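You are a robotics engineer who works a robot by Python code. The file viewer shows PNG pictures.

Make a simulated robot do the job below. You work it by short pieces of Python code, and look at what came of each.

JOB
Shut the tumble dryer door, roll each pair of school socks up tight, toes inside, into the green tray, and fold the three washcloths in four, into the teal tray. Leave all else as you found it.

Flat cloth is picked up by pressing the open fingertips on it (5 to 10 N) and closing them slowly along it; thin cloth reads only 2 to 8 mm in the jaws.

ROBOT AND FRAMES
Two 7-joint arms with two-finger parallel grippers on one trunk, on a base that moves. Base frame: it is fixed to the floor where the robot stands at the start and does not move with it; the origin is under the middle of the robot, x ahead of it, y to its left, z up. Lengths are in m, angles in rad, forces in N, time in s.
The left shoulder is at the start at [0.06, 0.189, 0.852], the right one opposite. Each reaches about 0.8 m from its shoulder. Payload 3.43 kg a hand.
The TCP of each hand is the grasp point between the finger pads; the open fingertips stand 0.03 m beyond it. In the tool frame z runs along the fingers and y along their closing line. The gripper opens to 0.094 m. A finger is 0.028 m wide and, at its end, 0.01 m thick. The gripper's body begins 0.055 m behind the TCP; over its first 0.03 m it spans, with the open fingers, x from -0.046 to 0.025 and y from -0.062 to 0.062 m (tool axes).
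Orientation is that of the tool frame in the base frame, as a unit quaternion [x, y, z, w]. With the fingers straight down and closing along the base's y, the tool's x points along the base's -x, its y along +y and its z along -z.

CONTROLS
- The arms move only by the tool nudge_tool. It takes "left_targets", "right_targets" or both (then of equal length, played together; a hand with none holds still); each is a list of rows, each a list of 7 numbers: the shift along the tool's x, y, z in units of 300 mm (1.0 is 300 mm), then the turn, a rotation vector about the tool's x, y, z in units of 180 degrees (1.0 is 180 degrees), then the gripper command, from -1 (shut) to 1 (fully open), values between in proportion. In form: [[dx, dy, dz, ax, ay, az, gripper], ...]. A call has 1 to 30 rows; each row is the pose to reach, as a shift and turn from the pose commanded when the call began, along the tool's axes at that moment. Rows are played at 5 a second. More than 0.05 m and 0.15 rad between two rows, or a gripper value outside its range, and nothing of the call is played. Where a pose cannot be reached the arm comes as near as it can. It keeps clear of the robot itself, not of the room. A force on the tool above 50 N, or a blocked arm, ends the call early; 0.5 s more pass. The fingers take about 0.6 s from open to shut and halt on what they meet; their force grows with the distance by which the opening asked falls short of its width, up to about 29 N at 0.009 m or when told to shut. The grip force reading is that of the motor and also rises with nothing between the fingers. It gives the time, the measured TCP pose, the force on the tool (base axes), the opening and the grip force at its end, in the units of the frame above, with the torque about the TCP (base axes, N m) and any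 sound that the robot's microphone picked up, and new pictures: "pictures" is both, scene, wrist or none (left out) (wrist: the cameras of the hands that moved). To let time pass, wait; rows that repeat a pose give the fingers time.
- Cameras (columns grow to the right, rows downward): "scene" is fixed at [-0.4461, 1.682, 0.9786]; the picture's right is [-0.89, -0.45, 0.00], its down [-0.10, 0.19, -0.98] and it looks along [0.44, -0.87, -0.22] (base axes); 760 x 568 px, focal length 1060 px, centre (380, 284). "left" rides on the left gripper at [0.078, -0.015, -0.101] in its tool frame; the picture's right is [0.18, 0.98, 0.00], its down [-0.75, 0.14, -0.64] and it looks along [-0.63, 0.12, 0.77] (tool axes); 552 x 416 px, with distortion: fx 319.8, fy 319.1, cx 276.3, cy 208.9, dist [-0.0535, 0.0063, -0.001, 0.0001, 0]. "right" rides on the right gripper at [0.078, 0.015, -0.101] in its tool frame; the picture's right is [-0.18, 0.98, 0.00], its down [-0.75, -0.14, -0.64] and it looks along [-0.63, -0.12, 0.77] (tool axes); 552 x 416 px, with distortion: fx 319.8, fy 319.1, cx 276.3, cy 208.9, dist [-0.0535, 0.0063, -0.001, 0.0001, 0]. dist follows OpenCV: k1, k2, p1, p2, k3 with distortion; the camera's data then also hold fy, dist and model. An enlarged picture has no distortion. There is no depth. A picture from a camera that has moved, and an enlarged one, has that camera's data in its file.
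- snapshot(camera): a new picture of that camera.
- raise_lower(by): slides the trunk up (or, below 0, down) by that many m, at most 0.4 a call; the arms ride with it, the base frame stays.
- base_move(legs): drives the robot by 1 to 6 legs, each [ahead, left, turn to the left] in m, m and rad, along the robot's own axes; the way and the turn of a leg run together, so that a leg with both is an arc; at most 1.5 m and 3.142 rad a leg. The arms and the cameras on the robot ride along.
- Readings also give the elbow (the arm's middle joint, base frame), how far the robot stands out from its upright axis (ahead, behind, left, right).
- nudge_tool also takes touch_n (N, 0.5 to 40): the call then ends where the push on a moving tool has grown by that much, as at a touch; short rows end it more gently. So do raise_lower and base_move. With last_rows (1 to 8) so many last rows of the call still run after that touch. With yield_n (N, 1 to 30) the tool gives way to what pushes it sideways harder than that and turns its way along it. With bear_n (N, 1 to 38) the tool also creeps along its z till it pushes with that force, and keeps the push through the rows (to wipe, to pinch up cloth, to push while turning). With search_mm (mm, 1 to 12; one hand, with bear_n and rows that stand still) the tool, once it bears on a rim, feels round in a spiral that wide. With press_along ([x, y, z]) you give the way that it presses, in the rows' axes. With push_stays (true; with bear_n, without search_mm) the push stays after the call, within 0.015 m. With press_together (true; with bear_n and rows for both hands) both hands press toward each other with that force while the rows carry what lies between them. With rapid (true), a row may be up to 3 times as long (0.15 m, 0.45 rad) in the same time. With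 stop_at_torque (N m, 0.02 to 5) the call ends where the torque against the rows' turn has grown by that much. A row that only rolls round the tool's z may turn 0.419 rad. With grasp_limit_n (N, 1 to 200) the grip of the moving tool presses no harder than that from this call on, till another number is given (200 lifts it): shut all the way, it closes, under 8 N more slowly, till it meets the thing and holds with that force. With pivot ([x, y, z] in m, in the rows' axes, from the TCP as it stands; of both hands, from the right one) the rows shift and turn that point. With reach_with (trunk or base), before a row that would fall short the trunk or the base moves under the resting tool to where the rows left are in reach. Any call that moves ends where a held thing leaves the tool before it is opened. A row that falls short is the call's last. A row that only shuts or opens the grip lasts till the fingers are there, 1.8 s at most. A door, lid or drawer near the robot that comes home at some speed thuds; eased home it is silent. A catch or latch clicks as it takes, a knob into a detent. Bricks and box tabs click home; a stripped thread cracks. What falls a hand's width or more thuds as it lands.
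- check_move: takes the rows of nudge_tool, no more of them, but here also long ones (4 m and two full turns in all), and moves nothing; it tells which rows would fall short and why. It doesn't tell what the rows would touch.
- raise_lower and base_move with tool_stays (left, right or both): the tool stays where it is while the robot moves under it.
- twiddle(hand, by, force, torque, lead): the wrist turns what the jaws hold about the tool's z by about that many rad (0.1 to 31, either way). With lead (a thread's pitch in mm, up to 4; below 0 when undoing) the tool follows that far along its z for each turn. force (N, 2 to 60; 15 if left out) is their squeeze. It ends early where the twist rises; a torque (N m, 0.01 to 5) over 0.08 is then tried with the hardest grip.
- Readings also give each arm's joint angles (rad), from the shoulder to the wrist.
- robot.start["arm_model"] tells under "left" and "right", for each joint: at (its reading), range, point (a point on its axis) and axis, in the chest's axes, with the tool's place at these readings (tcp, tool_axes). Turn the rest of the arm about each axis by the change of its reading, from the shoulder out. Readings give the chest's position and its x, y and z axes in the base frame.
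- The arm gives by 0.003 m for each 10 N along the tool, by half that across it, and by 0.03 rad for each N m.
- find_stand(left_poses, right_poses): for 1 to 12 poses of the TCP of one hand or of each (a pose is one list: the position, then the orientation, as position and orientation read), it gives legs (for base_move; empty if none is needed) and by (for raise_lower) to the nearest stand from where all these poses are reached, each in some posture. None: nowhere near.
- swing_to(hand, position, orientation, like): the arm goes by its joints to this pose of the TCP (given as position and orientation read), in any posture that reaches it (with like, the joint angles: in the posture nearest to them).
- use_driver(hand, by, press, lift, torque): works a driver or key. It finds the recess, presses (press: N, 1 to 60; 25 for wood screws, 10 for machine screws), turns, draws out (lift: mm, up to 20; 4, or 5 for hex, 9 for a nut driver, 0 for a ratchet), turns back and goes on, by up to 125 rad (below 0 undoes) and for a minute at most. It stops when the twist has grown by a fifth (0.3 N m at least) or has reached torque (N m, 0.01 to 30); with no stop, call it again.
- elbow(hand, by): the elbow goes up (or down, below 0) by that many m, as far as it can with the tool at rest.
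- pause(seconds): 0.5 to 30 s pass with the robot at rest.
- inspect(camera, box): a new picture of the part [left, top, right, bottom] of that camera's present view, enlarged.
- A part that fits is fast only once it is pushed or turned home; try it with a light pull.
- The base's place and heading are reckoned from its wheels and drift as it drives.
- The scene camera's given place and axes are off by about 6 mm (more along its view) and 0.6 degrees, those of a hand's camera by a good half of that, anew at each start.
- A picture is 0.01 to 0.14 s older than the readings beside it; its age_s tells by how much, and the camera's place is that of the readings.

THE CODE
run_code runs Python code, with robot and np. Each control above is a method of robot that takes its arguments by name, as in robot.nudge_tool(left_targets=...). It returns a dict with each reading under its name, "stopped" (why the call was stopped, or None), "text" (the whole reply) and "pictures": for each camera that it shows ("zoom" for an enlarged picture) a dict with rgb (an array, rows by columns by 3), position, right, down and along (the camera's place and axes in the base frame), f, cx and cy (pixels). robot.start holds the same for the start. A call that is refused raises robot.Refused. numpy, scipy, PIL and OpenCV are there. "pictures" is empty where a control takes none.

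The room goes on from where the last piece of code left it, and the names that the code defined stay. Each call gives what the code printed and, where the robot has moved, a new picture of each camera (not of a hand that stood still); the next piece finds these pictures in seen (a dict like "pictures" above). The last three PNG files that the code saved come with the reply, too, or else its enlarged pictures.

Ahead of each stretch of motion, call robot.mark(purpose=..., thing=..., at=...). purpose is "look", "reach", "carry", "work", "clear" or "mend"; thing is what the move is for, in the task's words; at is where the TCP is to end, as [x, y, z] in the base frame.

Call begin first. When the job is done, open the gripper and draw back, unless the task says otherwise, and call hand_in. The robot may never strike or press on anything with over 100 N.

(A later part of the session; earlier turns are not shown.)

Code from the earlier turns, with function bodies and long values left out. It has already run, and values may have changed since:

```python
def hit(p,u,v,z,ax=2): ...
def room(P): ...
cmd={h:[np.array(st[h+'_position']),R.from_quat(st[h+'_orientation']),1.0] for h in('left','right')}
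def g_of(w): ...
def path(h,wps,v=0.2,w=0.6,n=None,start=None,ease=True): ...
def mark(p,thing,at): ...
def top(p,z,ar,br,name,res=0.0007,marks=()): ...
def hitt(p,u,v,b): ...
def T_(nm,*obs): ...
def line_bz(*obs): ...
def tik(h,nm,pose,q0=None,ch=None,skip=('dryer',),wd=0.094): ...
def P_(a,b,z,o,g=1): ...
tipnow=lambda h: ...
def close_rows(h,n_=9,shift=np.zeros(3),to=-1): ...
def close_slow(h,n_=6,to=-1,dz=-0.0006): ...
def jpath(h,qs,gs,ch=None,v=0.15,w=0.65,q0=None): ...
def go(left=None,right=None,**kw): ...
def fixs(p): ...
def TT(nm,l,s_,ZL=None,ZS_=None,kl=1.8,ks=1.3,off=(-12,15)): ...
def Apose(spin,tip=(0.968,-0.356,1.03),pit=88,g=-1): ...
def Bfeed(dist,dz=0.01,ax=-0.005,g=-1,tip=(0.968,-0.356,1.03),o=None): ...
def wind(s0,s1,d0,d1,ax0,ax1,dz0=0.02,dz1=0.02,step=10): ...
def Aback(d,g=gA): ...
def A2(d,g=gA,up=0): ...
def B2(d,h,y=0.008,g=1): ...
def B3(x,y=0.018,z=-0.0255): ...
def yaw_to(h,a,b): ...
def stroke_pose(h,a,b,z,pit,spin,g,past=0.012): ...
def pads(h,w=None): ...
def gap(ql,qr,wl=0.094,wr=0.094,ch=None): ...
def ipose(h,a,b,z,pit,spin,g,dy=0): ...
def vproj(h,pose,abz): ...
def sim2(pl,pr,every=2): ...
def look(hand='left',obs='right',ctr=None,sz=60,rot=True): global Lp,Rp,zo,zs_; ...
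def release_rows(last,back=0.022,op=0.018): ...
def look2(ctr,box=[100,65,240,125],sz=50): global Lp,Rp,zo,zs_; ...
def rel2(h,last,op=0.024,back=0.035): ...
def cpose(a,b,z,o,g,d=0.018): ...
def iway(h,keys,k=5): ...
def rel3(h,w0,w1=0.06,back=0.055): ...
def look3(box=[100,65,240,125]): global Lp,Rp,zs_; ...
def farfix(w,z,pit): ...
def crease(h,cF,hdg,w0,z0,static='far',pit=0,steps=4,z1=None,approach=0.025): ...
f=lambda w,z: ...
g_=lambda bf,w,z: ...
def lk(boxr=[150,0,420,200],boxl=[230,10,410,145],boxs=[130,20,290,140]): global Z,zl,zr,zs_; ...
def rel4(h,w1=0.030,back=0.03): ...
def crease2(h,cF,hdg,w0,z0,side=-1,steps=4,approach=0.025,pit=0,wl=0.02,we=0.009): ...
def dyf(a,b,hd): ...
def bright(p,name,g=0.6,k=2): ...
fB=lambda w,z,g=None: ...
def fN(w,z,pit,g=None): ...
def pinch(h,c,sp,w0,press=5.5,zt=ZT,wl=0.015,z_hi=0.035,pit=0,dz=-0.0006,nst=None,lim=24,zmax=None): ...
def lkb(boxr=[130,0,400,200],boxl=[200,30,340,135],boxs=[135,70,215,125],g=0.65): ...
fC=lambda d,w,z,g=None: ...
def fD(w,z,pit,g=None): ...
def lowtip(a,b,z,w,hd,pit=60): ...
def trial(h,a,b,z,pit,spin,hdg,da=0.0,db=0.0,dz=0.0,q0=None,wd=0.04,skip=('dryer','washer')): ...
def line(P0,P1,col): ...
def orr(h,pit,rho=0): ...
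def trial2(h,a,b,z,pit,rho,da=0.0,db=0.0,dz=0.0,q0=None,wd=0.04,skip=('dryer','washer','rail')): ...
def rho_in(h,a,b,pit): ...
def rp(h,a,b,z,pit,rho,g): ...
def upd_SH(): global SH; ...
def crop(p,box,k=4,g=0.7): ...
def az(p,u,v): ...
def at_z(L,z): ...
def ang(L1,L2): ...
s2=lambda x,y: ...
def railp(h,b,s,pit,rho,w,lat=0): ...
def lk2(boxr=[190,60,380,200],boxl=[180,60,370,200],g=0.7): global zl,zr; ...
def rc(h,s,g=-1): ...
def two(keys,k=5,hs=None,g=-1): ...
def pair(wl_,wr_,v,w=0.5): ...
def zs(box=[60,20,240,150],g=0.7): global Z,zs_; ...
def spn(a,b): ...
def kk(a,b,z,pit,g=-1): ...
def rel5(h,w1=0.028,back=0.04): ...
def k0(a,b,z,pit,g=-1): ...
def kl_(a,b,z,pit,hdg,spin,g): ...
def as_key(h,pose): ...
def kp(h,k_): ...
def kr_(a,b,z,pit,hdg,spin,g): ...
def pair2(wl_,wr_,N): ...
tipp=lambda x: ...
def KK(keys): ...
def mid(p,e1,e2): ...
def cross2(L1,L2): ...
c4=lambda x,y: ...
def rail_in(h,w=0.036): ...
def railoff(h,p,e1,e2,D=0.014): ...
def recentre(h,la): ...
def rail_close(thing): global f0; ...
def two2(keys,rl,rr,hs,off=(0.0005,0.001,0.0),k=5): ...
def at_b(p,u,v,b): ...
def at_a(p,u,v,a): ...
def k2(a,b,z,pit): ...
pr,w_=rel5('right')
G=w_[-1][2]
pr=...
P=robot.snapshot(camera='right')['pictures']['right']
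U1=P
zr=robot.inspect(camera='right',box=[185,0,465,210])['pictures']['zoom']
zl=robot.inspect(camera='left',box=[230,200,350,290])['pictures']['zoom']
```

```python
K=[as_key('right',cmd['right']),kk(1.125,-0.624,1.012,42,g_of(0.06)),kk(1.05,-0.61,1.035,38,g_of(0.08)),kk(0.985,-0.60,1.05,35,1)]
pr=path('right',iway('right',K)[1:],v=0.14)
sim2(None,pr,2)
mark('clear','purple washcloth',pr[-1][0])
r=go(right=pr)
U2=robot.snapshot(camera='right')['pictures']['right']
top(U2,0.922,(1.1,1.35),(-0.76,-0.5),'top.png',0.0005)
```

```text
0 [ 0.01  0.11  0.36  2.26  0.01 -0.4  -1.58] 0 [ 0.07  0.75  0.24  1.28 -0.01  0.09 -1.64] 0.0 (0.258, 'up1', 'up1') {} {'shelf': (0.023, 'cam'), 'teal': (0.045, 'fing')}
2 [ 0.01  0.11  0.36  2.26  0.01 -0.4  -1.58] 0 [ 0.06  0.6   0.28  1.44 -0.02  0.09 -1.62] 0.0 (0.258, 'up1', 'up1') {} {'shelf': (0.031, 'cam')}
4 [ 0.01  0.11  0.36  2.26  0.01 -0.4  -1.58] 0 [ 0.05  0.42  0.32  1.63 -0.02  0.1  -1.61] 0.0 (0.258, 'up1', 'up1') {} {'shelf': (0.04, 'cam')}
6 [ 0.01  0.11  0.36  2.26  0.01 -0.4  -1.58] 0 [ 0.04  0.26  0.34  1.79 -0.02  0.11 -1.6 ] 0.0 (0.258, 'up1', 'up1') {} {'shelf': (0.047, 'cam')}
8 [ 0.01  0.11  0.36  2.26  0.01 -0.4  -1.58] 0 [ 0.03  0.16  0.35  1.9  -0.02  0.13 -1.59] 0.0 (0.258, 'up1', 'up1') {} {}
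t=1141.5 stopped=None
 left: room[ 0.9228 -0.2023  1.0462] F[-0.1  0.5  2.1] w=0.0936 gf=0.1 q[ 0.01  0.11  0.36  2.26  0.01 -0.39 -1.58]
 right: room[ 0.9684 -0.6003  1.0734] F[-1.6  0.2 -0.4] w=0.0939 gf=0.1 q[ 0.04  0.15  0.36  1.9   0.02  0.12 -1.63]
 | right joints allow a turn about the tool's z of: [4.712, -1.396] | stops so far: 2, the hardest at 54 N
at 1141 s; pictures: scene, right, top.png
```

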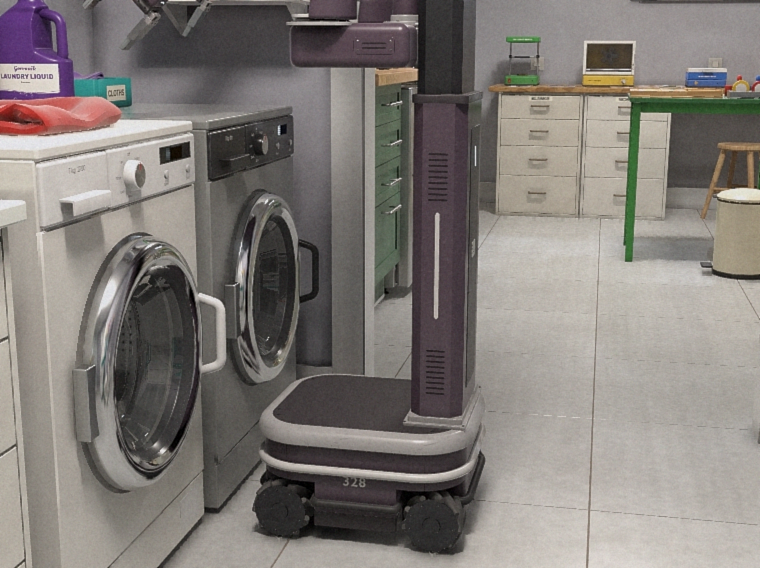

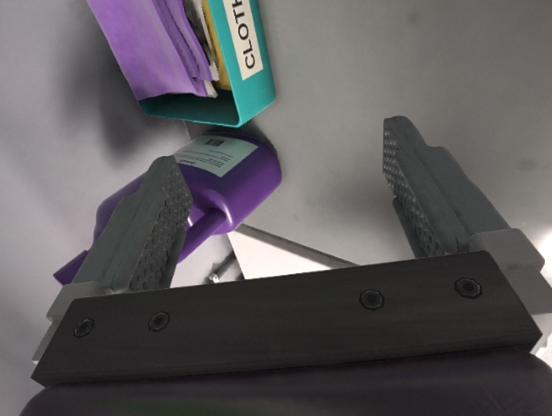

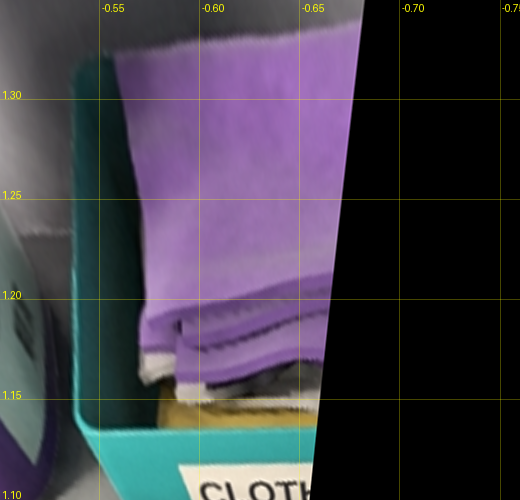

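```python
zr=robot.inspect(camera='right',box=[100,0,270,128])['pictures']['zoom'];bright(zr,'zr.png',0.75,2);U2z=zr
zs([170,90,370,400],0.7)
T_('purple far-left',(U1,247,166),(U2,137,100))
```

```text
purple far-left [ 1.312  -0.5599  0.9269] [0.0007 0.0007]
at 1141 s; pictures: zr.png, z.png
```

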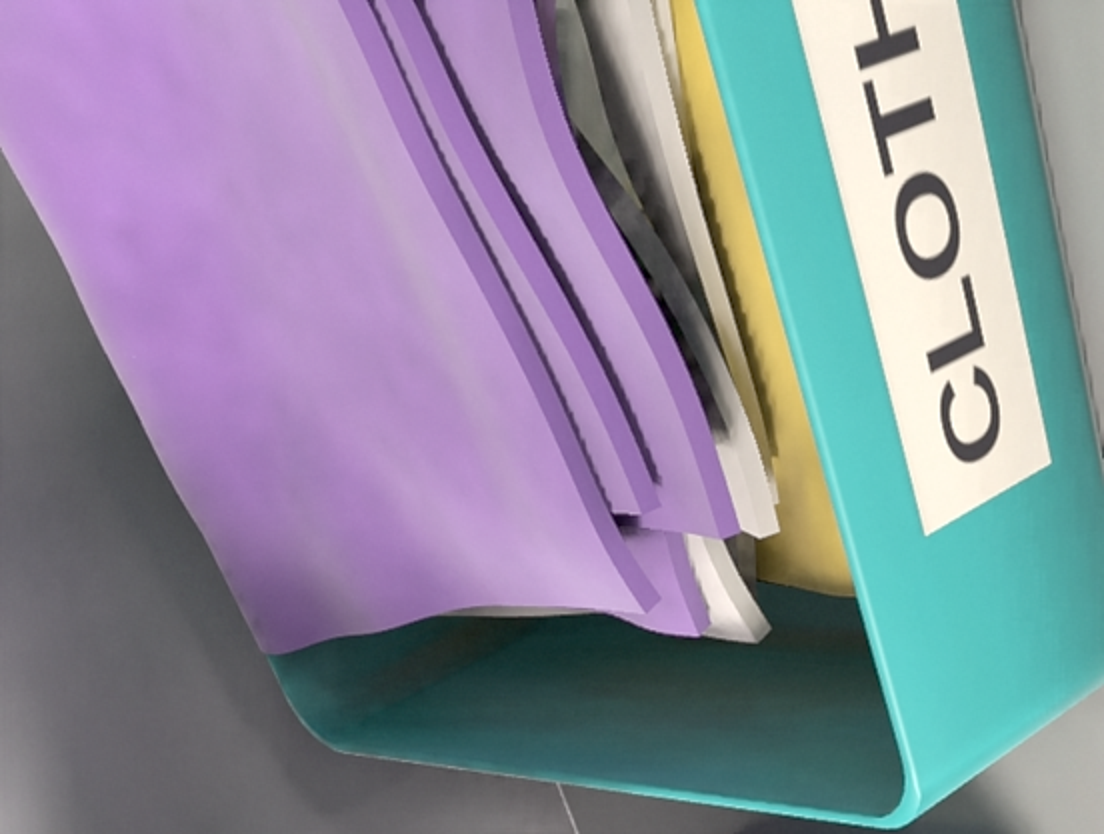

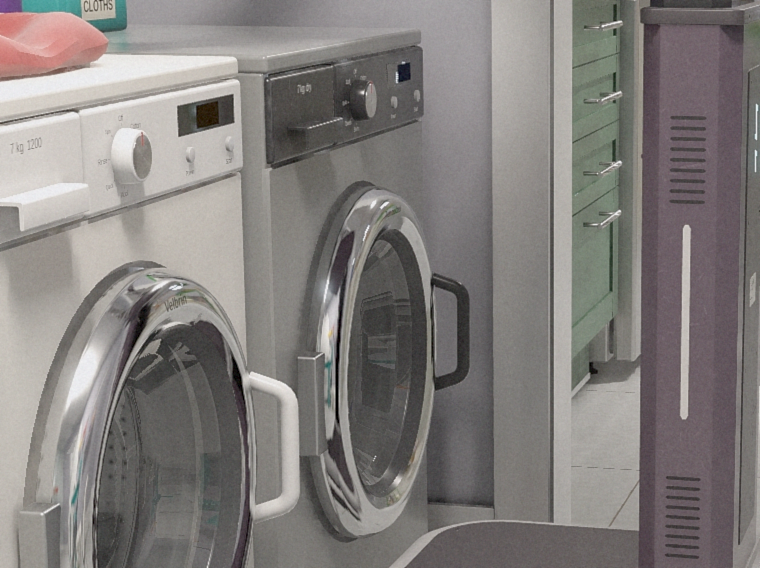

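Request:
hand_in()

```text
Handed in.
```

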